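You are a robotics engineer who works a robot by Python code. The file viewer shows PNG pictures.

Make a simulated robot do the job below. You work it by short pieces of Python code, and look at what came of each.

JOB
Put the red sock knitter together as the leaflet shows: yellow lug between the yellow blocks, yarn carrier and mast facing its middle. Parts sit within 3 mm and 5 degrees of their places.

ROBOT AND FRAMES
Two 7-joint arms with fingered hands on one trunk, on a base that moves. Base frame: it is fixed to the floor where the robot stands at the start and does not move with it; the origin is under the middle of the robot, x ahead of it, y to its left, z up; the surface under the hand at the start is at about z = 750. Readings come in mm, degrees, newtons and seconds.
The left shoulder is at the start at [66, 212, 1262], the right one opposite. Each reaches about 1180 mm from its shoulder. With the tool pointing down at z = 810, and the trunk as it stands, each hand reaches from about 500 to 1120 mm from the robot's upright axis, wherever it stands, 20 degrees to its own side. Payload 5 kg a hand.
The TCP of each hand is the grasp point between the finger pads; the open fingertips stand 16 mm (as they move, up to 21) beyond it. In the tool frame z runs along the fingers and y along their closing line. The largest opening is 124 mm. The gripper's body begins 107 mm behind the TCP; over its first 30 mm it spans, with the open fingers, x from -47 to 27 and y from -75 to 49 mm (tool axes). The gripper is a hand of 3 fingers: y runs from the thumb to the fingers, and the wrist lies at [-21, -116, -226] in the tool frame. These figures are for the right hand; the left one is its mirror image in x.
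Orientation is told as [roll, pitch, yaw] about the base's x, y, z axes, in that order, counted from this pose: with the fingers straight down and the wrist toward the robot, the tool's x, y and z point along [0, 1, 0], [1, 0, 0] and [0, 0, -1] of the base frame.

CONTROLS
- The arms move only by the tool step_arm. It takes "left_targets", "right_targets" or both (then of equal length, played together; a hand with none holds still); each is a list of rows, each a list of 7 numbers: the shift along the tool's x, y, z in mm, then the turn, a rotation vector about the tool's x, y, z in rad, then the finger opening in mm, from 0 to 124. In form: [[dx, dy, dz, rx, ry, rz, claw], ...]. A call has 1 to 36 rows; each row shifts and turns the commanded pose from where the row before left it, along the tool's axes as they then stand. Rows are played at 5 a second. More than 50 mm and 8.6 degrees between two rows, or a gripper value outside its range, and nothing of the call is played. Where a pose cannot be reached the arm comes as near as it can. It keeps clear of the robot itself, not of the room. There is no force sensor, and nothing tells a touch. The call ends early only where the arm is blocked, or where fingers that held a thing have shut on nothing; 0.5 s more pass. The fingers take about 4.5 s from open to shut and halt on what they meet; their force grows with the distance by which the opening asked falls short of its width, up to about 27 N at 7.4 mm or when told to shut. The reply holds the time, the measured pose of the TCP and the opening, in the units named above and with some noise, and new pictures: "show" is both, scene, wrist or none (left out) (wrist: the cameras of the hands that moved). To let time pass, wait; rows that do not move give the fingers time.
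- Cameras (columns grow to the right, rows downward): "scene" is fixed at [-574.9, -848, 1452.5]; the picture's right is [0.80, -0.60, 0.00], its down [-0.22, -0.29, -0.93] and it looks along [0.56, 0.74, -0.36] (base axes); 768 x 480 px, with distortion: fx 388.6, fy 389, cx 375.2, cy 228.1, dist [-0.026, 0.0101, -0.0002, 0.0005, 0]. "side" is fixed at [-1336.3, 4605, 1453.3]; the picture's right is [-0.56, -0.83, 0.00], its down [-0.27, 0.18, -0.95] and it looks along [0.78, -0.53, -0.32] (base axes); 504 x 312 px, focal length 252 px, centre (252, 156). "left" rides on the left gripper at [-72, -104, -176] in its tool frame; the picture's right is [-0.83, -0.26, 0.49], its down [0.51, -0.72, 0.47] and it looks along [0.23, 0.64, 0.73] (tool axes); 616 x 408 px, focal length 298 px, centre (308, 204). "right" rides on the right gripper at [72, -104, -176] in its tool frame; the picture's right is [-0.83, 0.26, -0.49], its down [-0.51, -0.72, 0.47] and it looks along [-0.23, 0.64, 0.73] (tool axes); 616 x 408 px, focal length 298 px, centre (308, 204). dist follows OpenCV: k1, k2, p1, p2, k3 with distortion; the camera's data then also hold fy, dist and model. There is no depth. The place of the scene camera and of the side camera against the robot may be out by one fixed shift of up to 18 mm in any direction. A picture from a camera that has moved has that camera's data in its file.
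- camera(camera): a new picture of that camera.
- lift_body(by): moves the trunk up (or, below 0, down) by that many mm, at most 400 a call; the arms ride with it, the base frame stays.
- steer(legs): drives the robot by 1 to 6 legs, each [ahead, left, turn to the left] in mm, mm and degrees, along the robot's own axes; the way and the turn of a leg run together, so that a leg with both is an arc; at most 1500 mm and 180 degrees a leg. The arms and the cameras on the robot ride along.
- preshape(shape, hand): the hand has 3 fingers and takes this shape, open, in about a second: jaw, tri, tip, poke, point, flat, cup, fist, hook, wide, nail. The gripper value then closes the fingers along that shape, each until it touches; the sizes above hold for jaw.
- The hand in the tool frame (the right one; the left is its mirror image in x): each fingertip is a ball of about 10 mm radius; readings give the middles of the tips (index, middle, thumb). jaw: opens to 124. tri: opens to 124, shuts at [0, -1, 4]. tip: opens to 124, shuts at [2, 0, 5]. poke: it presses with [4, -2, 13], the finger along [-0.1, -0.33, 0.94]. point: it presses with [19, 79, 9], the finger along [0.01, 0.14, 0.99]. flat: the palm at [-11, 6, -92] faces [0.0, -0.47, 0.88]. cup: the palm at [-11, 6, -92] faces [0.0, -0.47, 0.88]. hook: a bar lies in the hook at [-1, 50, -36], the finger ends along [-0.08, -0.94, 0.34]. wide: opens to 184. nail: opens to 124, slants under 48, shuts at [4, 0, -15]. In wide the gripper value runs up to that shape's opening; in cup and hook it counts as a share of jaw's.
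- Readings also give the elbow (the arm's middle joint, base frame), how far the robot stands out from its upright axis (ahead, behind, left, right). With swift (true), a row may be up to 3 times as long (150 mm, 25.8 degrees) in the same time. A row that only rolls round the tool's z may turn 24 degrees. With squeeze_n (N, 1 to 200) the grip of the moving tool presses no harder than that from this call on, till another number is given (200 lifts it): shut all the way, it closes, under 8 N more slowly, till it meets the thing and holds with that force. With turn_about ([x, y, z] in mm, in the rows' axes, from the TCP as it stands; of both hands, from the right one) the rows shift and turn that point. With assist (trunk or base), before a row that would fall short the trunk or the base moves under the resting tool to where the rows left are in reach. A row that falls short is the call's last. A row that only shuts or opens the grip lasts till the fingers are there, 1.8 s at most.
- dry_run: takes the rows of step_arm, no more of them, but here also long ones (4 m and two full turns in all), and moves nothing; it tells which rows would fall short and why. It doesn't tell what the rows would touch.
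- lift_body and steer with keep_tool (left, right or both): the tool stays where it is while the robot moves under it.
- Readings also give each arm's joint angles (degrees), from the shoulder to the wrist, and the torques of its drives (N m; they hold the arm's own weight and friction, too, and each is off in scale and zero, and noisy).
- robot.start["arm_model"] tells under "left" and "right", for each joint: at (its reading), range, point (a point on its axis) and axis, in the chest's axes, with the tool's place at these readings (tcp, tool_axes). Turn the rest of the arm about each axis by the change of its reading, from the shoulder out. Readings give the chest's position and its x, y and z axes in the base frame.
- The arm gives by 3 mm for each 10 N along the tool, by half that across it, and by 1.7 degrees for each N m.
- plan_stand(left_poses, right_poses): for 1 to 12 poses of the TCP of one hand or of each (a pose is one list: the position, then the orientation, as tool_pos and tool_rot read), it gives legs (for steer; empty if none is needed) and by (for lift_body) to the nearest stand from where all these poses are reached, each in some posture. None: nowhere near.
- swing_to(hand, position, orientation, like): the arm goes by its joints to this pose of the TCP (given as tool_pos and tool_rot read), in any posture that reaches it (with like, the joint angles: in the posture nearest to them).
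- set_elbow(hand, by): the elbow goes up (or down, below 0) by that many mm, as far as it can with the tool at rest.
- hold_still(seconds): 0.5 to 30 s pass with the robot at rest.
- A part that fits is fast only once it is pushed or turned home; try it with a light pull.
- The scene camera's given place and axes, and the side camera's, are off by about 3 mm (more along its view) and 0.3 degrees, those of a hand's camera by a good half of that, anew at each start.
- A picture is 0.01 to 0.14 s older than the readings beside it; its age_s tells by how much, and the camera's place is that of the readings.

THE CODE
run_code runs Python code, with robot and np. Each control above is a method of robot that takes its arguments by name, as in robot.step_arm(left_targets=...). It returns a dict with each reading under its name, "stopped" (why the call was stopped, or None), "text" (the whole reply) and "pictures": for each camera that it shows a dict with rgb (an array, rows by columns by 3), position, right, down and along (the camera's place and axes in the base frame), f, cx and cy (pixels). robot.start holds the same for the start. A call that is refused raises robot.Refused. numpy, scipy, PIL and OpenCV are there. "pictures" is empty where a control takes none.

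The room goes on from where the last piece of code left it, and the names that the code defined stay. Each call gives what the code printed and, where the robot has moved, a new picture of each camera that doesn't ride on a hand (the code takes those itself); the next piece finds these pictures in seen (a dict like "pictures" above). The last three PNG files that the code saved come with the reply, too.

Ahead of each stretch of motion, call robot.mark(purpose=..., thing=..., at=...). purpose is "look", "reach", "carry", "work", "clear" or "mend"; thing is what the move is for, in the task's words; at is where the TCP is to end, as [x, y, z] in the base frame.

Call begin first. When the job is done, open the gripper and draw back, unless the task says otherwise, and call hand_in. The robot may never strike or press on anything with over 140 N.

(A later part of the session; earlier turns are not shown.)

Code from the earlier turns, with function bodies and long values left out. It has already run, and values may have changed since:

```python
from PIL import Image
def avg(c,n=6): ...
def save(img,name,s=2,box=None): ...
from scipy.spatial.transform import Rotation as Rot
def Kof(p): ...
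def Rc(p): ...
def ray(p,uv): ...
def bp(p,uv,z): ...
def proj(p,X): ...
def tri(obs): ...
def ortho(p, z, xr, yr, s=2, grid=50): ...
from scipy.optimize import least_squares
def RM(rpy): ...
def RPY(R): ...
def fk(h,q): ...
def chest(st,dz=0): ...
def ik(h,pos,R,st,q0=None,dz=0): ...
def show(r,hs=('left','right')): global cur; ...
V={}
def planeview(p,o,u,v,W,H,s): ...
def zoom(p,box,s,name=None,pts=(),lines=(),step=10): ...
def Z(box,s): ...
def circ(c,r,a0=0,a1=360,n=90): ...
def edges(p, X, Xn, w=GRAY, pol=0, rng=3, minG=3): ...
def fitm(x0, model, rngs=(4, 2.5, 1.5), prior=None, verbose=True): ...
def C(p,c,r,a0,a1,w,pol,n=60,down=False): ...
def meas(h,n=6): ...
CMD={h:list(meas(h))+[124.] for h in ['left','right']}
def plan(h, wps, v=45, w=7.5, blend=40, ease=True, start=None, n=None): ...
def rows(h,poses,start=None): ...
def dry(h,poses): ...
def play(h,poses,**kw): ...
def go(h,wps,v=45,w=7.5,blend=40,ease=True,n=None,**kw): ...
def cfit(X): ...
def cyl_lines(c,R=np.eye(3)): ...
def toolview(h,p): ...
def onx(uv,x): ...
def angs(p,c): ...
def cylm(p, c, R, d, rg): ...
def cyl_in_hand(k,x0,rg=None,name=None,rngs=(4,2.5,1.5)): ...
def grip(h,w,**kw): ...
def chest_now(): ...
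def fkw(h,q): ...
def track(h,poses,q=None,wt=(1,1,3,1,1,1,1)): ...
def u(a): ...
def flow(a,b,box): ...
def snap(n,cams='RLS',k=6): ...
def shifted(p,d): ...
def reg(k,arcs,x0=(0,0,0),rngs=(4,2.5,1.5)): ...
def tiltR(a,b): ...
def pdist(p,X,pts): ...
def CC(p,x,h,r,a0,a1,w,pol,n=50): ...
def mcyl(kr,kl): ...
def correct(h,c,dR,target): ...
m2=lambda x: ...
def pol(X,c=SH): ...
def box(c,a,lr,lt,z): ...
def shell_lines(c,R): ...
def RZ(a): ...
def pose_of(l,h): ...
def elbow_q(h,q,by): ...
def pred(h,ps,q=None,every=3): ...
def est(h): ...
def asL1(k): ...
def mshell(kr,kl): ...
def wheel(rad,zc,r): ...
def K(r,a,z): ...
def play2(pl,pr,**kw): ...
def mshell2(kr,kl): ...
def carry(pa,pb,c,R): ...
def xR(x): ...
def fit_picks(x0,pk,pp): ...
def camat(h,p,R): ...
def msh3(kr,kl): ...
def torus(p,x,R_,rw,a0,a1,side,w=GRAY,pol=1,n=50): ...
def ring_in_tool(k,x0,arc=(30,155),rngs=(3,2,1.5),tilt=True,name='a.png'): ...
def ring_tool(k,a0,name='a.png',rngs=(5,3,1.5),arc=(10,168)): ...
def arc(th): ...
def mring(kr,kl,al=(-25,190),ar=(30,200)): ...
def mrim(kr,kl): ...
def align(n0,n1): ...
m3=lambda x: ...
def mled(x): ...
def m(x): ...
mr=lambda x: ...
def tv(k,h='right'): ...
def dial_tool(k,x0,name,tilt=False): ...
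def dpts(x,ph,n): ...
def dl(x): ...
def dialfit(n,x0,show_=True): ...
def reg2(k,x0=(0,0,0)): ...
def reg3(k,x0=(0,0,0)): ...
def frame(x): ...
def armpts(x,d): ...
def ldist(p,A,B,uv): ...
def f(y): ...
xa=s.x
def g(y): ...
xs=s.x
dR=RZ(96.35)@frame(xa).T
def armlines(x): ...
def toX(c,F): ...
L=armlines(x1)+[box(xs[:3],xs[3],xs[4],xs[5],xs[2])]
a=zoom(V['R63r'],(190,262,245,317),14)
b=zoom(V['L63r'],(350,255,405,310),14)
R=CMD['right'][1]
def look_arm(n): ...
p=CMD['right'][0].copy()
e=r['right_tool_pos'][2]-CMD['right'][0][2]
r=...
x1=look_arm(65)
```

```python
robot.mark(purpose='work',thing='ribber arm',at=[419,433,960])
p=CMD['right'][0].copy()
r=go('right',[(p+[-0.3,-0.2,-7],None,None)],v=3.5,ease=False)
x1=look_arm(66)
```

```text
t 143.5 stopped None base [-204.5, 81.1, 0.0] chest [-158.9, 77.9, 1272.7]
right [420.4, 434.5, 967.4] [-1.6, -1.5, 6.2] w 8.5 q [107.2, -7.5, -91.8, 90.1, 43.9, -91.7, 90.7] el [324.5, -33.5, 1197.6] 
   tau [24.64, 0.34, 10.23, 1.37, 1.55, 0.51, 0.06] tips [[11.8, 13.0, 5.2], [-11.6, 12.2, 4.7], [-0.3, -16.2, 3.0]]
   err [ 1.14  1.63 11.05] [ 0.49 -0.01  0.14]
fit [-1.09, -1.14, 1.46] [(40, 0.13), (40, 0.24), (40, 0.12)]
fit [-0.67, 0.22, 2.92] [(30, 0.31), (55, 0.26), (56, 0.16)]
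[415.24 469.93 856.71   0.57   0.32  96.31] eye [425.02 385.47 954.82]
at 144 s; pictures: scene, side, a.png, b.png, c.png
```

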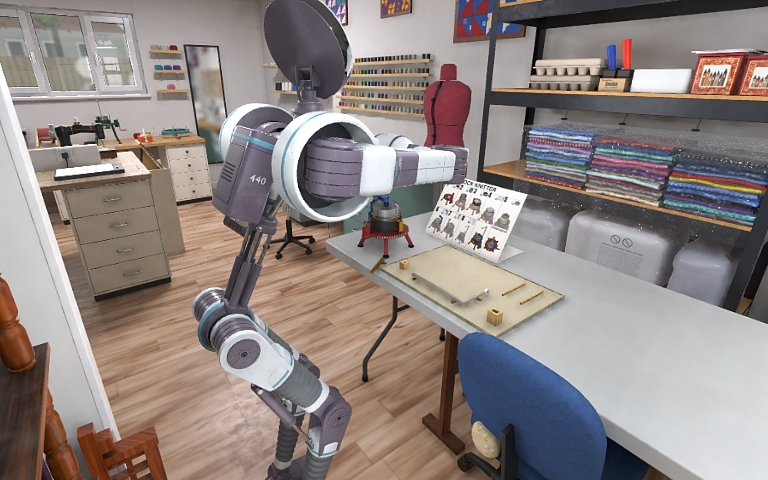

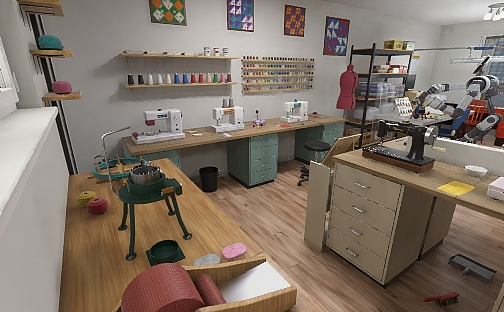

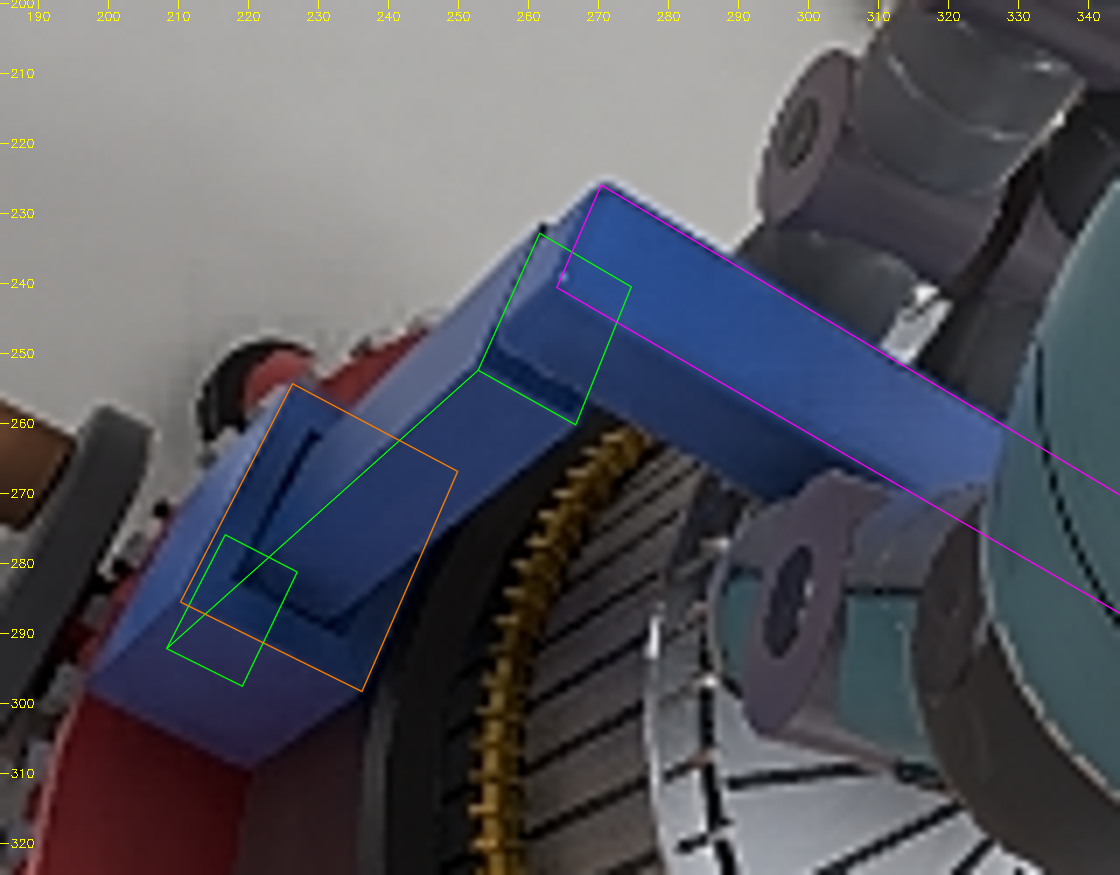

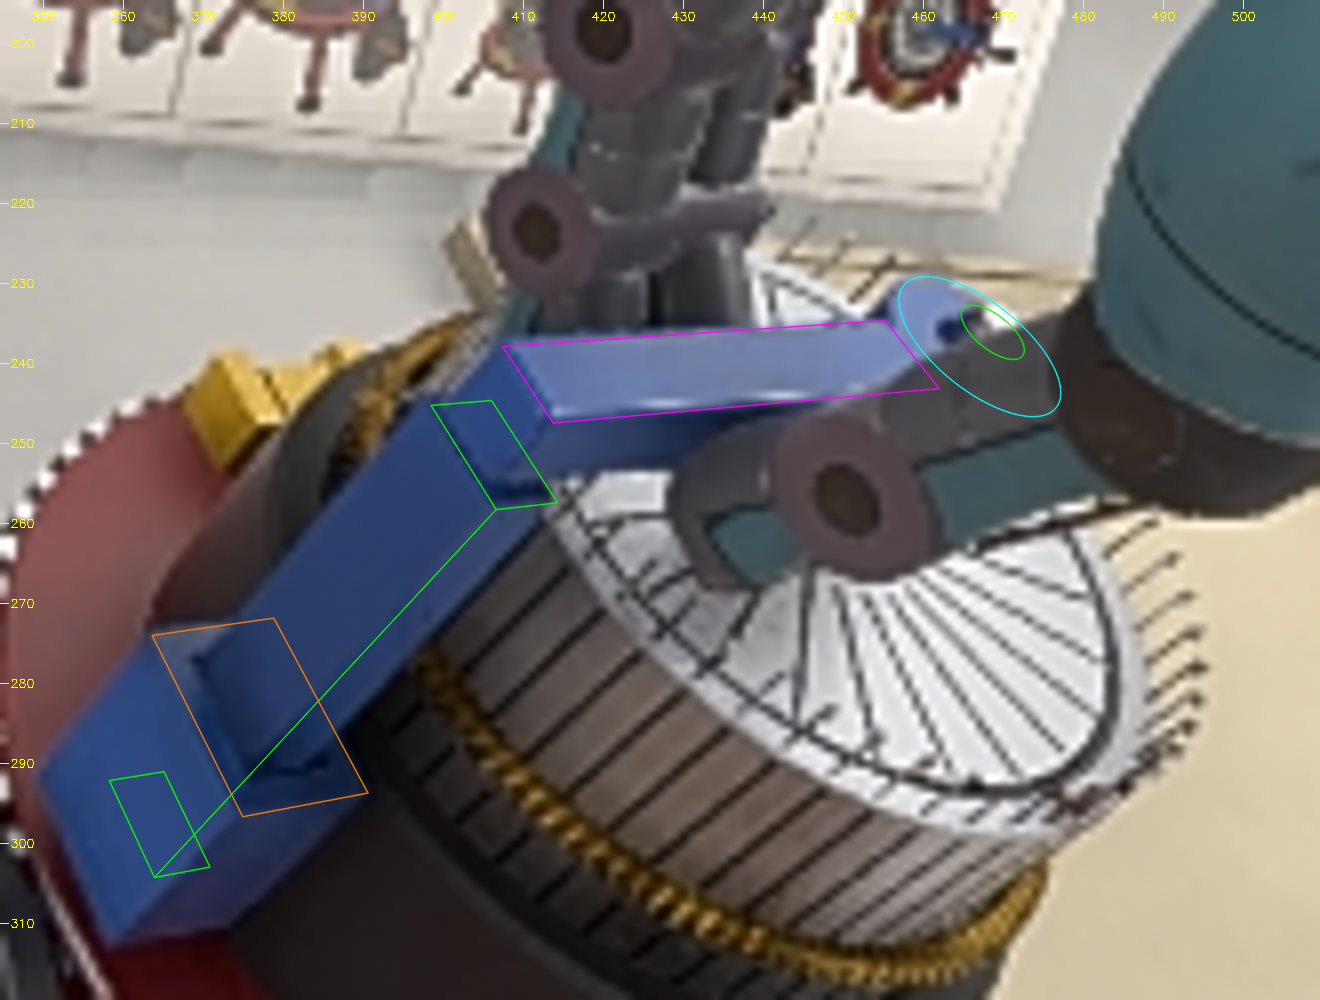

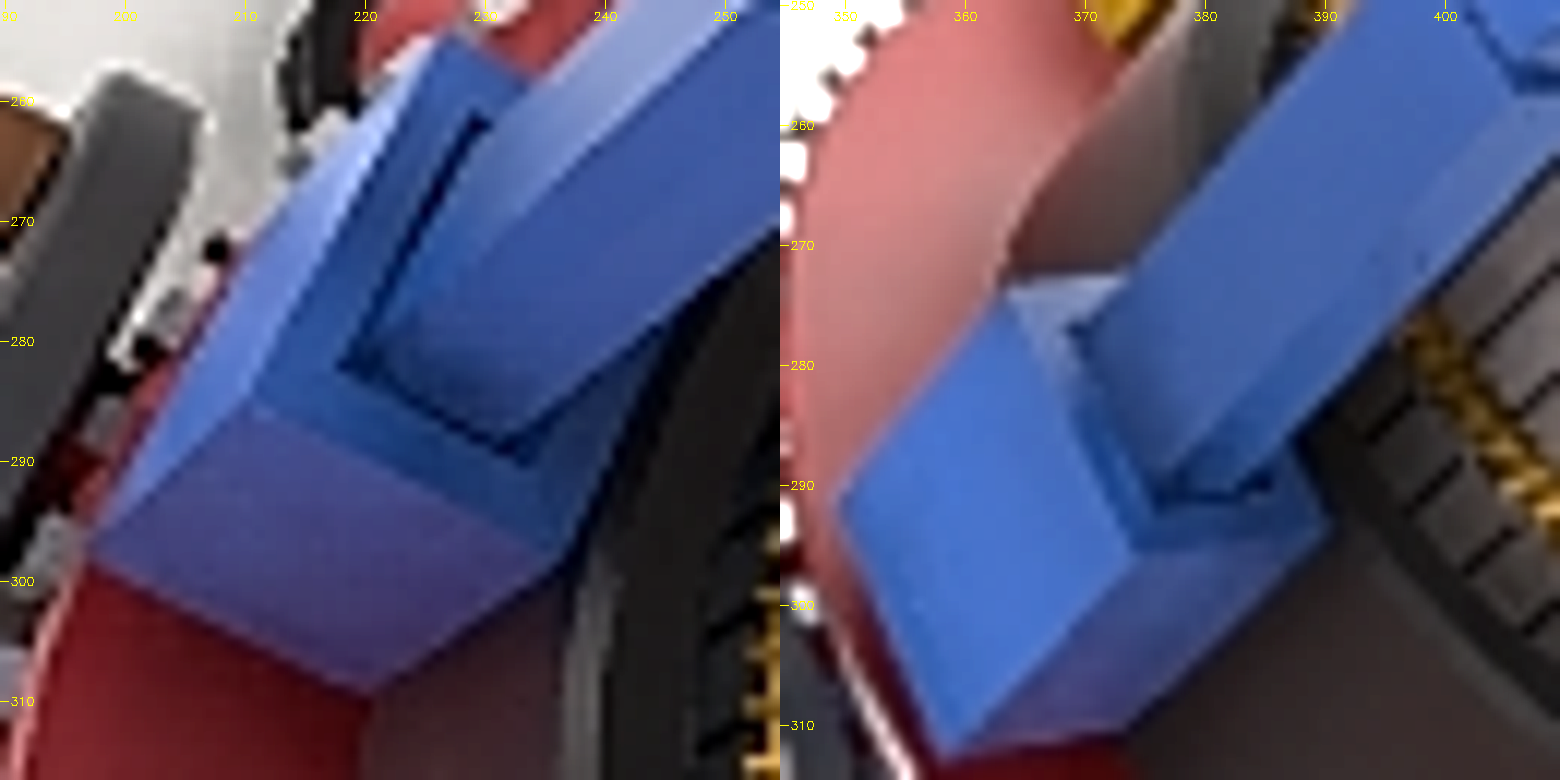

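```python
X=np.array([[200,215,755],[310,275,775.],[255,245,765]])
for k in V:
    if k[0] in 'RL' and k[-1].isdigit():
        p=V[k]; d=(X-p['position'])@p['along']; uv=proj(p,X)
        ok=(d>0)&(uv[:,0]>0)&(uv[:,0]<616)&(uv[:,1]>0)&(uv[:,1]<408)
        if ok.sum()>=1: print(k,k+'r' in V,ok.astype(int),uv[:2].round().tolist(),d.round(),np.round(p['position']))
```

```text
R27 True [0 1 0] [[-145.0, 366.0], [64.0, 354.0]] [225. 282. 254.] [ 375.  151. 1140.]
R28 True [0 1 0] [[-148.0, 348.0], [77.0, 339.0]] [207. 262. 234.] [ 374.  153. 1099.]
R29 False [0 1 0] [[-147.0, 348.0], [77.0, 339.0]] [207. 262. 234.] [ 374.  153. 1099.]
R30 False [0 1 0] [[-148.0, 348.0], [77.0, 339.0]] [207. 262. 234.] [ 374.  153. 1099.]
R31 True [0 1 0] [[-151.0, 349.0], [76.0, 340.0]] [205. 260. 232.] [ 374.  154. 1098.]
R32 True [0 1 0] [[-150.0, 349.0], [76.0, 340.0]] [205. 260. 233.] [ 374.  154. 1098.]
R33 True [0 1 0] [[-150.0, 349.0], [76.0, 340.0]] [205. 260. 233.] [ 374.  154. 1098.]
R34 True [0 1 1] [[-61.0, 303.0], [102.0, 274.0]] [281. 353. 317.] [ 354.   77. 1162.]
L34 True [0 1 0] [[544.0, 472.0], [476.0, 384.0]] [408. 445. 427.] [ 262.  694. 1170.]
L35 False [0 1 0] [[544.0, 472.0], [475.0, 384.0]] [408. 445. 427.] [ 262.  693. 1170.]
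L42 True [0 1 0] [[544.0, 472.0], [475.0, 384.0]] [408. 445. 427.] [ 262.  693. 1170.]
R43 True [0 1 0] [[142.0, 536.0], [223.0, 390.0]] [268. 317. 292.] [ 290.  352. 1151.]
L43 True [0 1 0] [[544.0, 472.0], [475.0, 384.0]] [408. 445. 427.] [ 262.  693. 1170.]
R44 True [0 1 0] [[142.0, 537.0], [226.0, 388.0]] [261. 310. 286.] [ 288.  350. 1141.]
L44 True [0 1 0] [[544.0, 472.0], [475.0, 384.0]] [408. 445. 427.] [ 262.  693. 1170.]
R45 True [0 1 0] [[143.0, 548.0], [228.0, 394.0]] [256. 306. 281.] [ 288.  348. 1138.]
L45 True [0 1 0] [[543.0, 472.0], [475.0, 384.0]] [408. 445. 427.] [ 261.  693. 1170.]
R46 True [0 1 0] [[145.0, 546.0], [229.0, 393.0]] [256. 305. 280.] [ 287.  348. 1137.]
L46 True [0 1 0] [[543.0, 472.0], [475.0, 384.0]] [408. 445. 427.] [ 262.  693. 1170.]
R47 True [0 1 1] [[-17.0, 407.0], [93.0, 271.0]] [250. 316. 283.] [ 270.  161. 1153.]
L47 False [0 1 0] [[544.0, 472.0], [475.0, 384.0]] [408. 445. 427.] [ 262.  693. 1170.]
L48 False [0 1 0] [[543.0, 472.0], [475.0, 384.0]] [408. 445. 427.] [ 262.  693. 1170.]
L53 True [0 1 0] [[544.0, 472.0], [476.0, 384.0]] [408. 445. 426.] [ 262.  693. 1170.]
L54 True [0 1 0] [[544.0, 472.0], [476.0, 384.0]] [408. 445. 426.] [ 262.  693. 1170.]
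L55 True [0 1 0] [[543.0, 472.0], [475.0, 384.0]] [408. 446. 427.] [ 261.  693. 1170.]
L56 True [0 1 0] [[543.0, 472.0], [474.0, 384.0]] [408. 445. 427.] [ 260.  692. 1170.]
L57 False [0 1 0] [[543.0, 471.0], [475.0, 384.0]] [408. 446. 427.] [ 261.  694. 1170.]
R58 False [1 1 1] [[268.0, 53.0], [323.0, 66.0]] [613. 663. 638.] [ 283. -380. 1098.]
L58 True [0 1 0] [[543.0, 471.0], [475.0, 384.0]] [408. 446. 427.] [ 262.  693. 1170.]
R59 False [1 1 1] [[275.0, 29.0], [334.0, 44.0]] [566. 616. 591.] [ 279. -372. 1043.]
R60 False [1 1 1] [[275.0, 29.0], [334.0, 44.0]] [566. 616. 591.] [ 278. -372. 1044.]
R61 False [1 1 1] [[264.0, 55.0], [320.0, 67.0]] [607. 657. 632.] [ 276. -371. 1100.]
L62 True [0 1 0] [[543.0, 472.0], [475.0, 384.0]] [408. 446. 427.] [ 262.  694. 1170.]
L63 True [0 1 0] [[543.0, 472.0], [475.0, 384.0]] [408. 445. 427.] [ 262.  694. 1170.]
L64 True [0 1 0] [[543.0, 472.0], [475.0, 384.0]] [408. 445. 427.] [ 262.  694. 1170.]
L65 True [0 1 0] [[543.0, 472.0], [475.0, 384.0]] [408. 446. 427.] [ 262.  694. 1170.]
L66 True [0 1 0] [[542.0, 471.0], [474.0, 383.0]] [408. 446. 427.] [ 260.  692. 1170.]
at 144 s; pictures: none, as the robot has not moved
```

```python
zoom(V['R47r'],(0,255,150,408),7,'a.png')
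a=zoom(V['R58'],(268,45,338,95),12); b=zoom(V['R59'],(275,20,345,70),12); c=zoom(V['L58r'],(455,358,525,408),12); d=zoom(V['S61'],(350,240,420,290),12)
Image.fromarray(np.vstack([np.hstack([a,b]),np.hstack([c,d])])).save('b.png')
a=zoom(V['R34r'],(0,255,150,330),9); b=zoom(V['R28r'],(0,320,150,395),9)
Image.fromarray(np.vstack([a,b])).save('c.png')
```

```text
at 144 s; pictures: a.png, b.png, c.png
```

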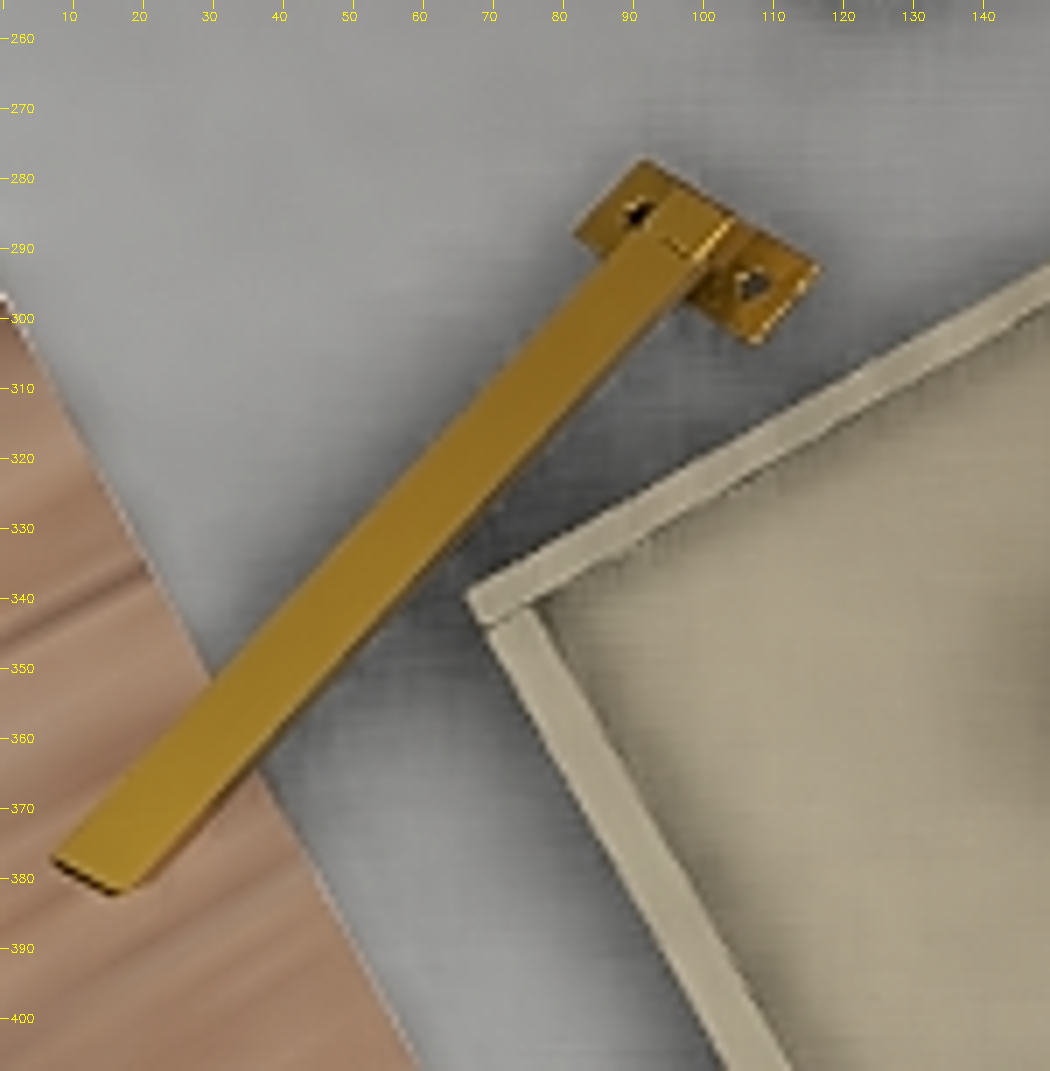

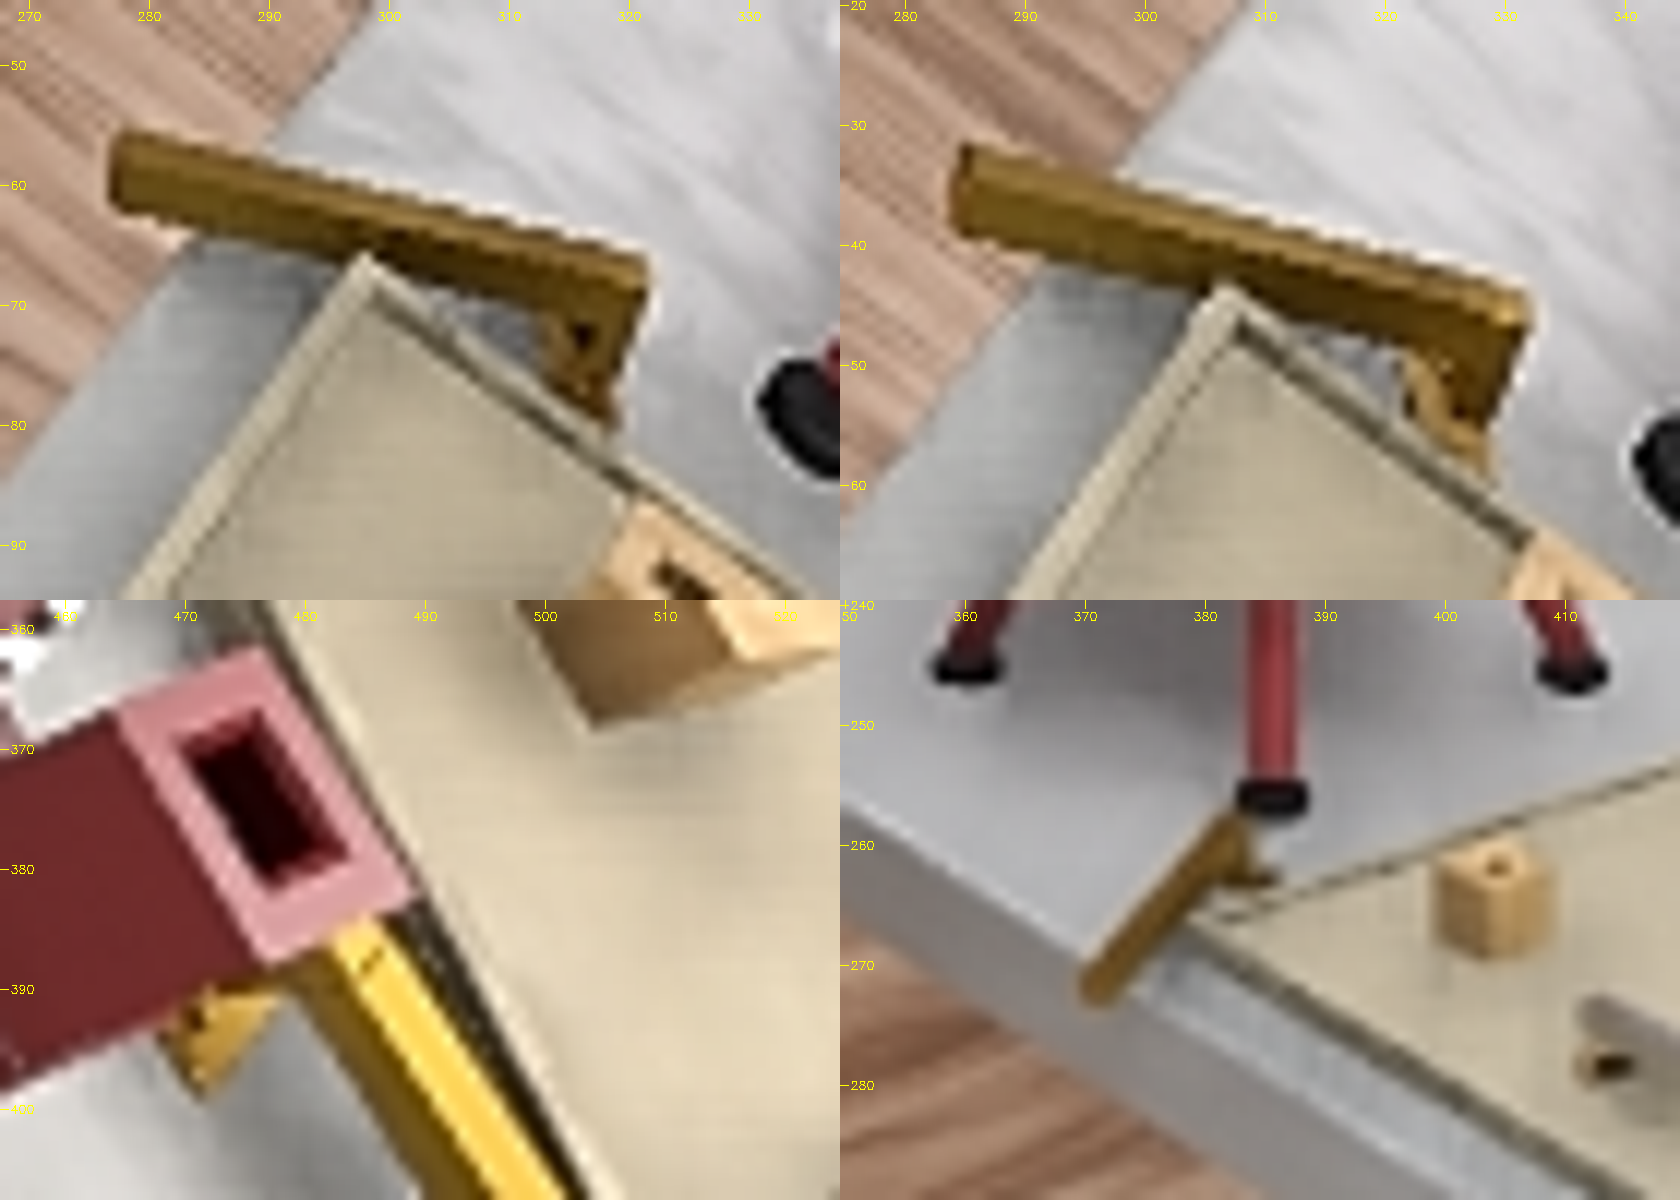

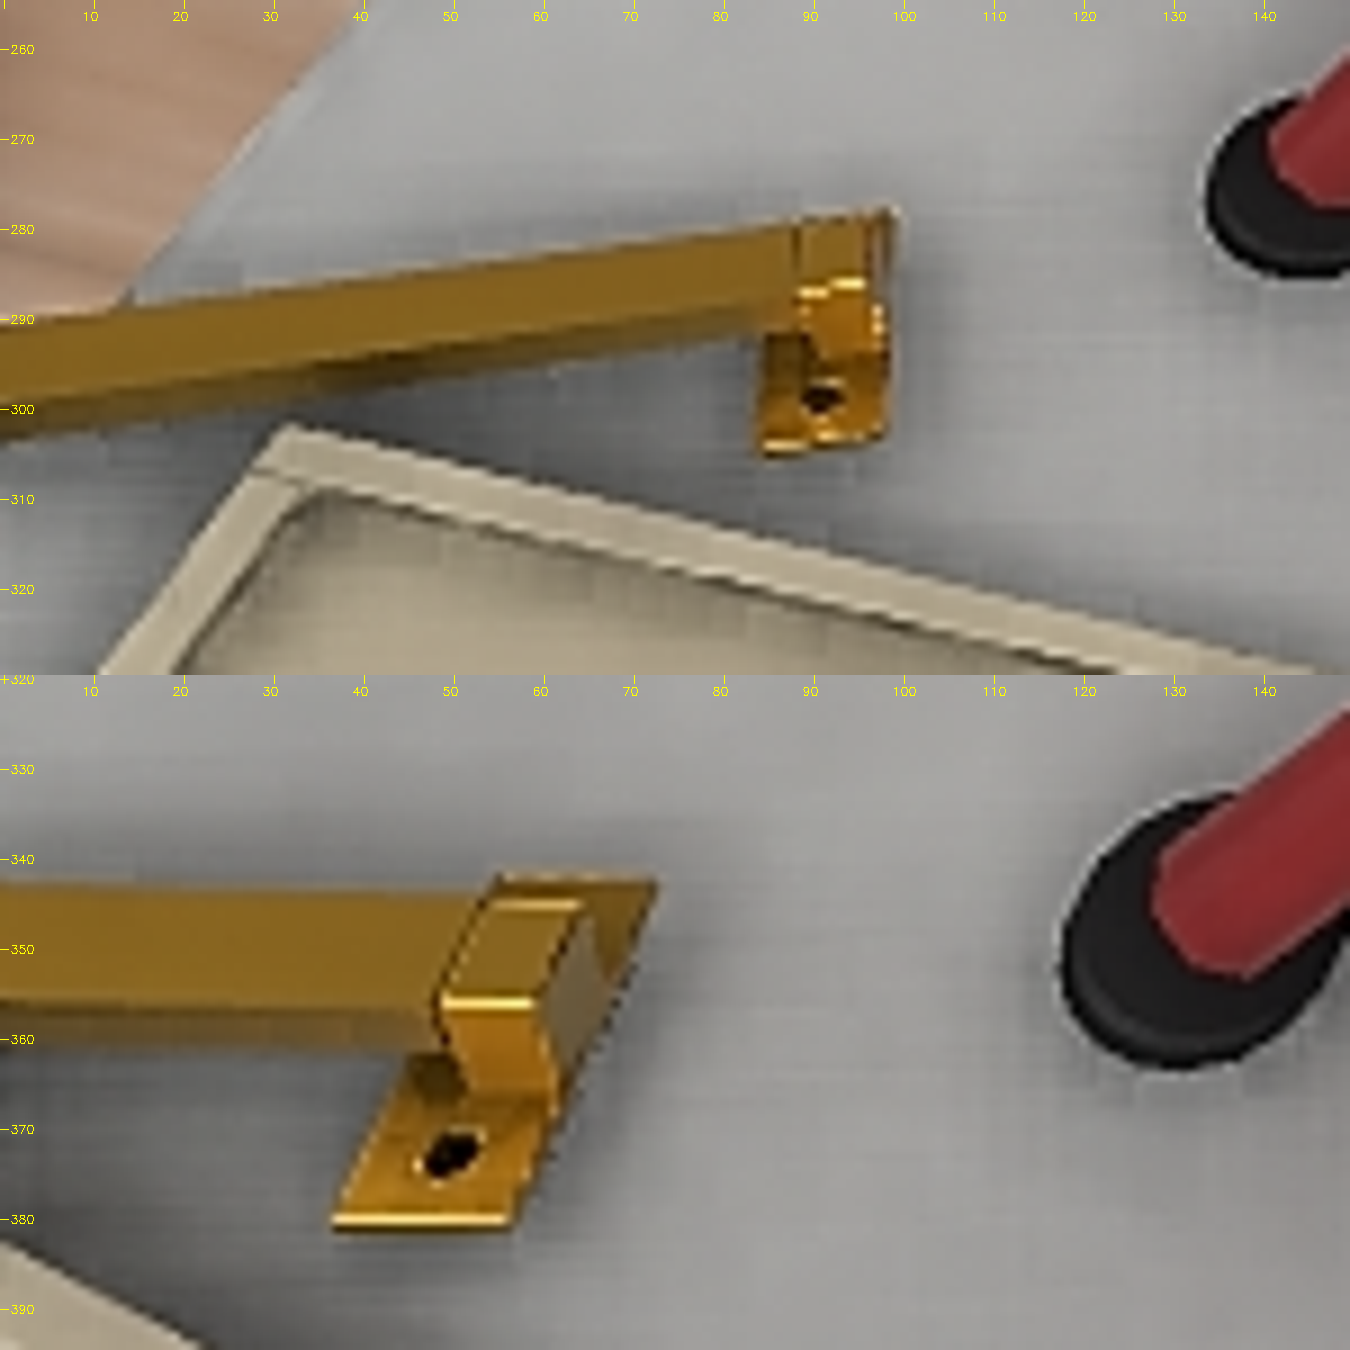

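```python
def ypts(d):
    w,L,N,Wp,Hp,o=d
    return dict(fl=(-w/2,w/2,0),fr=(-w/2,-w/2,0),frb=(w/2,-w/2,0),flb=(w/2,w/2,0),hl=(-w/2,w/2,L),hr=(-w/2,-w/2,L),hrb=(w/2,-w/2,L),hlb=(w/2,w/2,L),ptl=(N,Wp/2,L+o),ptr=(N,-Wp/2,L+o),pbl=(N,Wp/2,L+o-Hp),pbr=(N,-Wp/2,L+o-Hp))
def yF(hd,el,ro): # bar heading, elevation, roll
    return RZ(hd)@Rot.from_euler('y',90-el,degrees=True).as_matrix()@RZ(ro)
z47=Z((0,255),7); z34=Z((0,255),9); z28=Z((0,320),9); z58=Z((268,45),12); zL=Z((455,358),12)
A,B,Cc,D,E_=V['R47r'],V['R34r'],V['R28r'],V['R58'],V['L58r']
obs=[(A,'fl',z47(52,857)),(A,'fr',z47(115,893)),(A,'hl',z47(680,185)),(A,'hr',z47(735,219)),(A,'ptl',z47(645,157)),(A,'ptr',z47(822,265)),(A,'pbr',z47(757,345)),(A,'pbl',z47(571,233)),
(B,'hl',z34(867,210)),(B,'hr',z34(866,284)),(B,'ptr',z34(888,434)),(B,'pbr',z34(757,449)),(B,'ptl',z34(897,205)),
(Cc,'hl',z28(586,228)),(Cc,'hr',z28(537,328)),(Cc,'ptl',z28(660,203)),(Cc,'ptr',z28(513,545)),(Cc,'pbr',z28(331,545)),
(D,'fl',z58(122,130)),(D,'frb',z58(108,205)),(D,'hl',z58(643,258)),(D,'hr',z58(648,292))]
lobs=[(B,'fl','hl',z34(0,322)),(B,'fr','hr',z34(0,408)),(B,'frb','hrb',z34(0,447)),(Cc,'fl','hl',z28(0,205)),(Cc,'fr','hr',z28(0,328)),(E_,'fl','hl',zL(500,595)),(E_,'fr','hr',zL(567,590)),(E_,'flb','hlb',zL(420,595))]
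def f(y):
    F=yF(*y[3:6]); P={k:y[:3]+F@np.array(v) for k,v in ypts(y[6:]).items()}
    return np.r_[np.concatenate([proj(p,P[k])-uv for p,k,uv in obs]),[ldist(p,P[a],P[b],uv) for p,a,b,uv in lobs]]
s=least_squares(f,[200,220,750,20,10,0,10,110,20,30,14,0],loss='soft_l1'); print(s.x,np.std(s.fun)); print(s.fun.round(1)); xy=s.x
F=yF(*xy[3:6]); print({k:(xy[:3]+F@np.array(v)).round(1).tolist() for k,v in ypts(xy[6:]).items()})
print('tray corner',tri([(A,z47(464,594)),(B,z34(288,422)),(D,z58(365,253))]))
print('table edge',bp(A,z47(150,575),750),bp(A,z47(420,1060),750))
print('foot',bp(B,z34(1300,187),755),bp(Cc,z28(1200,930-675),755))
```

```text
[222.03 221.65 751.74  23.45   9.57  -0.43   9.87  98.55  15.96  31.88
  13.86   1.12] 0.613607471198442
[-0.3  0.1  1.3  0.4 -0.1 -0.7  0.5 -0.5 -0.1 -0.2  0.4 -0.3  0.  -0.6
  0.1 -0.1  0.1  0.6 -0.1  0.2 -0.3 -0.1 -0.4  0.5 -0.4  0.5 -0.5 -0.9
 -0.4  0.1 -0.  -0.2  0.  -0.2 -0.1  0.  -0.1  0.8 -0.   1.6 -0.2  2.
 -0.1  2.   0.2  0.9  0.9  0.   0.8 -0.2  0.1 -0.7]
{'fl': [219.3, 225.9, 756.6], 'fr': [223.2, 216.8, 756.6], 'frb': [224.8, 217.4, 746.9], 'flb': [220.8, 226.5, 746.8], 'hl': [308.5, 264.6, 772.9], 'hr': [312.4, 255.5, 773.0], 'hrb': [313.9, 256.1, 763.3], 'hlb': [310.0, 265.1, 763.2], 'ptl': [308.4, 276.3, 752.4], 'ptr': [321.0, 247.1, 752.7], 'pbl': [295.8, 270.9, 750.1], 'pbr': [308.5, 241.6, 750.4]}
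tray corner (array([265.3 , 227.26, 765.34]), [array([ 0.8, -0.4]), array([-1.4, -0.7]), array([0.2, 0.4])])
table edge [238.44 253.75 750.  ] [238.18 178.8  750.  ]
foot [353.92 294.59 755.  ] [355.12 294.9  755.  ]
at 144 s; pictures: none, as the robot has not moved
```

```python
def gR(F,al,sg=1):
    a=np.radians(al); z=np.cos(a)*F[:,0]-np.sin(a)*F[:,2]; y=sg*F[:,1]; return np.c_[np.cross(y,z),y,z]
Fy=yF(xy[3],xy[4],0); Gy=xy[:3]+Fy@[0,0,78]; SY=K(81,276.5,887); Ff=RZ(96.5); Gf=SY+[0,0,78-30]
print(Gy,Gf)
st=[CMD['right'][0]+[0,0,8],CMD['right'][1],30]
for al,sg in ((25,1),(10,1),(10,-1)):
    Ra,Rb=gR(Fy,al,sg),gR(Ff,al,sg); print('---',al,sg,RPY(Ra),RPY(Rb))
    ps=plan('right',[((419,433,1020),None,None),((310,250,1000),Ra,None),(Gy+[0,0,4],None,None)],start=st)
    q=pred('right',ps,every=5)
    ps2=plan('right',[(Gy+[0,-10,60],None,None),((360,210,980),None,None),(Gf+[0,-10,50],Rb,None),(Gf,None,None)],start=ps[-1])
    q=pred('right',ps2,q,every=4)
```

```text
[292.6  252.25 764.7 ] [434.07 304.52 935.  ]
--- 25 1 [ 15.43   0.   113.45] [ -65.     0.  -173.5]
4 tcp [ 398.  398. 1016.] q [109.   2. -87. 100.  51. -82.  73.] el [ 336. -113. 1218.] wr [ 310.  329. 1244.] margin 25 err 0.0
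9 tcp [ 361.  336. 1009.] q [105.  14. -83. 106.  72. -65.  32.] el [ 326. -216. 1190.] wr [ 359.  224. 1238.] margin 37 err 0.0
14 tcp [ 324.  273. 1002.] q [ 99.  18. -77. 101. 100. -71. -16.] el [ 311. -246. 1146.] wr [ 415.  178. 1220.] margin 41 err 0.0
19 tcp [299. 251. 858.] q [ 89.  18. -82.  96. 100. -72. -37.] el [ 282. -244. 1065.] wr [ 419.  177. 1070.] margin 41 err 0.0
22 tcp [293. 252. 769.] q [ 84.  17. -85.  91.  96. -68. -42.] el [ 262. -236. 1025.] wr [413. 178. 980.] margin 40 err 0.0
3 tcp [321. 229. 890.] q [ 91.  20. -80.  96. 103. -74. -38.] el [ 286. -260. 1084.] wr [ 441.  155. 1102.] margin 41 err 0.0
7 tcp [369. 220. 981.] q [ 95.  20. -73.  94. 109. -79. -49.] el [ 296. -268. 1117.] wr [ 480.  128. 1190.] margin 36 err 0.0
11 tcp [389. 243. 982.] q [ 89.  20. -66.  93. 111. -77. -79.] el [ 281. -267. 1077.] wr [ 492.  110. 1173.] margin 38 err 0.0
15 tcp [409. 266. 983.] q [  84.   17.  -60.   88.  115.  -81. -111.] el [ 267. -247. 1038.] wr [ 519.  102. 1143.] margin 34 err 0.0
19 tcp [430. 290. 984.] q [  81.   12.  -55.   78.  119.  -90. -143.] el [ 263. -206. 1016.] wr [ 561.  109. 1107.] margin 25 err 0.0
22 tcp [434. 305. 935.] q [  79.   10.  -56.   72.  118.  -92. -155.] el [ 256. -183.  998.] wr [ 571.  123. 1050.] margin 17 err 0.0
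--- 10 1 [  0.43   0.   113.45] [ -80.     0.  -173.5]
4 tcp [ 398.  398. 1016.] q [110.   1. -89. 101.  49. -83.  74.] el [ 337. -108. 1226.] wr [ 298.  333. 1241.] margin 24 err 0.0
9 tcp [ 361.  335. 1009.] q [109.  14. -88. 110.  63. -62.  37.] el [ 329. -219. 1218.] wr [ 324.  224. 1235.] margin 34 err 0.0
14 tcp [ 323.  272. 1002.] q [106.  21. -84. 110.  91. -59. -15.] el [ 312. -276. 1194.] wr [ 365.  163. 1228.] margin 34 err 0.0
19 tcp [299. 251. 857.] q [ 95.  22. -90. 106.  91. -57. -36.] el [ 288. -281. 1107.] wr [ 366.  154. 1083.] margin 38 err 0.0
22 tcp [293. 252. 769.] q [ 89.  21. -93. 102.  87. -53. -40.] el [ 272. -274. 1063.] wr [360. 155. 994.] margin 42 err 0.0
3 tcp [321. 229. 890.] q [ 97.  25. -87. 106.  95. -59. -38.] el [ 288. -300. 1127.] wr [ 388.  132. 1115.] margin 38 err 0.0
7 tcp [369. 220. 981.] q [ 99.  27. -79. 105. 104. -63. -53.] el [ 287. -319. 1150.] wr [ 430.   98. 1195.] margin 39 err 0.0
11 tcp [389. 243. 982.] q [ 89.  27. -70. 102. 112. -61. -88.] el [ 261. -324. 1084.] wr [ 454.   69. 1156.] margin 42 err 0.0
15 tcp [409. 266. 983.] q [  80.   23.  -61.   93.  121.  -69. -124.] el [ 243. -290. 1022.] wr [ 499.   61. 1105.] margin 43 err 0.0
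19 tcp [430. 290. 984.] q [  77.   14.  -56.   77.  128.  -86. -157.] el [ 245. -223.  993.] wr [ 560.   83. 1054.] margin 15 err 0.0
22 tcp [434. 305. 935.] q [  76.   11.  -56.   69.  127.  -90. -169.] el [ 241. -192.  979.] wr [574. 101. 995.] margin 3 err 0.0
--- 10 -1 [ -0.43   0.   -66.55] [80.   0.   6.5]
4 tcp [ 390.  385. 1015.] q [ 108.   -7.  -88.   96.   48. -110.  107.] el [ 327.  -41. 1212.] wr [ 269.  397. 1238.] margin 5 err 0.0
9 tcp [ 337.  296. 1005.] q [ 121.   -5.  -99.  102.   78. -113.  153.] el [ 330.  -56. 1312.] wr [ 245.  371. 1230.] margin 2 err 0.0
14 tcp [302. 251. 896.] q [ 112.   -3. -104.  102.   80. -113.  170.] el [ 334.  -73. 1228.] wr [ 249.  349. 1123.] margin 2 err 7.7
18 tcp [293. 252. 769.] q [  97.   -3. -107.   96.   65. -113.  170.] el [ 309.  -71. 1108.] wr [232. 350. 994.] margin 2 err 2.8
3 tcp [321. 229. 890.] q [ 111.   -0. -105.  103.   78. -113.  170.] el [ 336.  -97. 1223.] wr [ 261.  327. 1116.] margin 2 err 2.7
7 tcp [369. 220. 981.] q [ 120.    7. -101.  110.   75. -106.  164.] el [ 337. -155. 1301.] wr [ 275.  274. 1211.] margin 8 err 0.0
11 tcp [389. 243. 982.] q [ 118.   17. -103.  122.   50.  -86.  162.] el [ 326. -242. 1282.] wr [ 251.  184. 1187.] margin 10 err 0.0
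15 tcp [409. 266. 983.] q [ 110.   28. -105.  124.   21.  -61.  161.] el [ 296. -327. 1218.] wr [ 268.  104. 1119.] margin 11 err 0.0
19 tcp [430. 290. 984.] q [ 92.  34. -95. 114. -12. -28. 166.] el [ 244. -368. 1099.] wr [ 328.   60. 1024.] margin 6 err 0.0
22 tcp [434. 305. 935.] q [ 79.  31. -86. 106. -25. -17. 167.] el [ 209. -350. 1017.] wr [345.  67. 953.] margin 5 err 0.0
at 144 s; pictures: none, as the robot has not moved
```

```python
robot.mark(purpose='clear',thing='ribber arm',at=[419,433,1020])
p,R,_=CMD['right']
r=play('right',[(p+[0.5,1,7],R,0.),(p+[0.5,1,9],R,28.),(p+[0.5,1,9],R,28.),(p+[0.5,1,9],R,28.)],squeeze_n=200)
assert r['right_width']>19
AL=24; Ra,Rb=gR(Fy,AL),gR(Ff,AL)
robot.mark(purpose='reach',thing='yarn carrier',at=(Gy+[0,0,4]).round().tolist())
pre=Gy-Ra[:,2]*45+Fy[:,1]*2
ps=plan('right',[((419,433,1035),None,28),((308,256,985),Ra,26),(pre,None,26)],w=8.2,blend=50)
pred('right',ps,every=4)
for a in ps: print(a[0].round(),RPY(a[1]).round())
dry('right',ps)
```

```text
t 144.8 stopped None base [-204.5, 81.1, 0.0] chest [-157.1, 79.6, 1271.0]
right [420.1, 436.2, 966.8] [-2.3, -1.6, 5.9] w 26.7 q [107.4, -7.9, -91.8, 89.8, 43.9, -92.5, 90.6] el [325.5, -29.7, 1199.0] 
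   tau [36.78, 1.77, 18.49, 2.48, -0.94, 0.92, 0.58] tips [[12.4, 21.8, 5.6], [-11.7, 23.5, 4.8], [-0.2, -26.0, 3.6]]
   err [0.34 2.33 1.45] [-0.19 -0.18 -0.17]
3 tcp [ 407.  414. 1030.] q [111.  -2. -87.  97.  50. -89.  80.] el [ 337.  -78. 1228.] wr [ 303.  363. 1256.] margin 21 err 0.0
7 tcp [ 374.  361. 1015.] q [107.  10. -84. 106.  61. -70.  49.] el [ 334. -182. 1200.] wr [ 335.  259. 1244.] margin 33 err 0.0
11 tcp [ 341.  309. 1000.] q [102.  17. -80. 105.  85. -64.   7.] el [ 319. -237. 1164.] wr [ 384.  197. 1225.] margin 39 err 0.0
15 tcp [310. 259. 976.] q [ 97.  17. -77. 100. 104. -75. -29.] el [ 307. -242. 1123.] wr [ 423.  180. 1190.] margin 40 err 0.0
19 tcp [303. 258. 823.] q [ 87.  17. -83.  94.  98. -70. -39.] el [ 278. -237. 1049.] wr [ 419.  183. 1036.] margin 40 err 0.0
20 tcp [302. 259. 808.] q [ 87.  17. -83.  93.  97. -69. -40.] el [ 275. -236. 1042.] wr [ 419.  183. 1021.] margin 40 err 0.0
[420. 434. 980.] [-2. -1.  6.]
[ 419.  433. 1007.] [-2. -1.  6.]
[ 415.  426. 1030.] [-2. -1. 10.]
[ 407.  414. 1030.] [-1.  0. 17.]
[ 399.  401. 1026.] [ 0.  1. 25.]
[ 391.  388. 1022.] [ 1.  2. 33.]
[ 382.  375. 1019.] [ 3.  3. 41.]
[ 374.  361. 1015.] [ 4.  3. 49.]
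[ 366.  348. 1011.] [ 5.  3. 57.]
[ 358.  335. 1007.] [ 7.  4. 65.]
[ 349.  322. 1004.] [ 8.  3. 73.]
[ 341.  309. 1000.] [10.  3. 81.]
[333. 296. 996.] [11.  3. 89.]
[325. 282. 992.] [12.  2. 97.]
[316. 269. 988.] [ 13.   1. 105.]
[310. 259. 976.] [ 14.   0. 112.]
[307. 257. 941.] [ 14.   0. 113.]
[305. 257. 897.] [ 14.   0. 113.]
[304. 258. 853.] [ 14.   0. 113.]
[303. 258. 823.] [ 14.   0. 113.]
[302. 259. 808.] [ 14.   0. 113.]
dry 21 every row is in reach
right fingertips at the last pose, as now bent (base frame): [[280.0, 275.0, 808.0], [302.0, 286.0, 802.0], [311.0, 236.0, 807.0]]
at 145 s; pictures: scene, side
```

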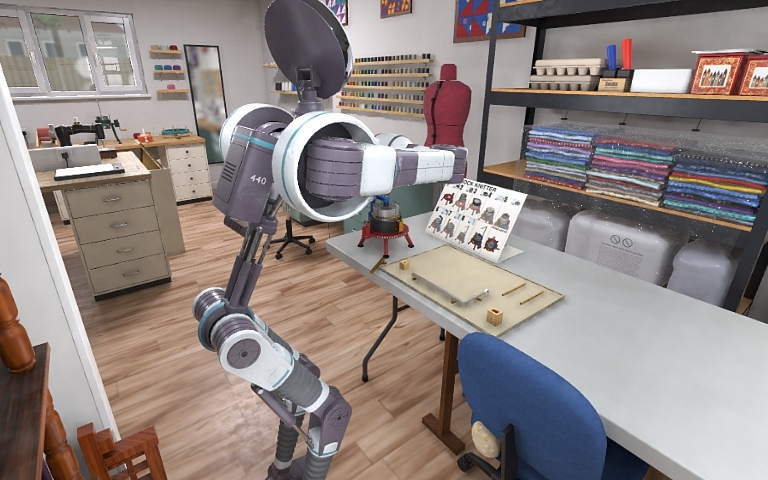

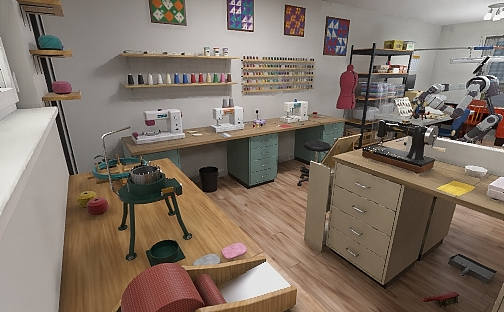

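```python
r=play('right',ps)
snap(67,'RLS'); reg('L67',[(20,75),(115,170),(200,225)],x0=(0,0,1.5))
def ylines(c,F,d=None):
    P={k:c+F@np.array(v) for k,v in ypts(xy[6:] if d is None else d).items()}
    return [np.array([P[k] for k in ['fl','fr','hr','hl','fl']]),np.array([P[k] for k in ['ptl','ptr','pbr','pbl','ptl']]),np.array([P[k] for k in ['flb','frb','hrb','hlb','flb']])]
def tips(h='right'): return [np.array(cur[h+'_tool_pos'])+RM(cur[h+'_tool_rot'])@np.array(t) for t in cur[h+'_fingertips']]
save(V['R67']['rgb'],'a.png',2); save(V['L67']['rgb'],'b.png',2)
zoom(V['R67'],(185,205,345,335),7,'c.png',lines=ylines(xy[:3],Fy),pts=tips())
```

```text
t 149.5 stopped None base [-204.5, 81.1, 0.0] chest [-157.1, 79.5, 1270.9]
right [301.4, 261.9, 807.5] [14.5, 0.3, 113.3] w 28.3 q [88.3, 16.4, -85.8, 93.2, 98.5, -67.2, -39.9] el [281.5, -235.5, 1053.6] 
   tau [34.2, -0.26, 17.08, 7.72, 1.54, 1.42, 0.45] tips [[12.7, 23.0, 5.1], [-11.7, 23.5, 4.8], [-0.5, -24.0, 3.0]]
   err [-0.69  3.35 -0.78] [-0.3  -0.06 -0.15]
fit [0.7, 0.53, 0.23] [(40, 0.13), (40, 0.13), (40, 0.25)]
at 149 s; pictures: scene, side, a.png, b.png, c.png
```

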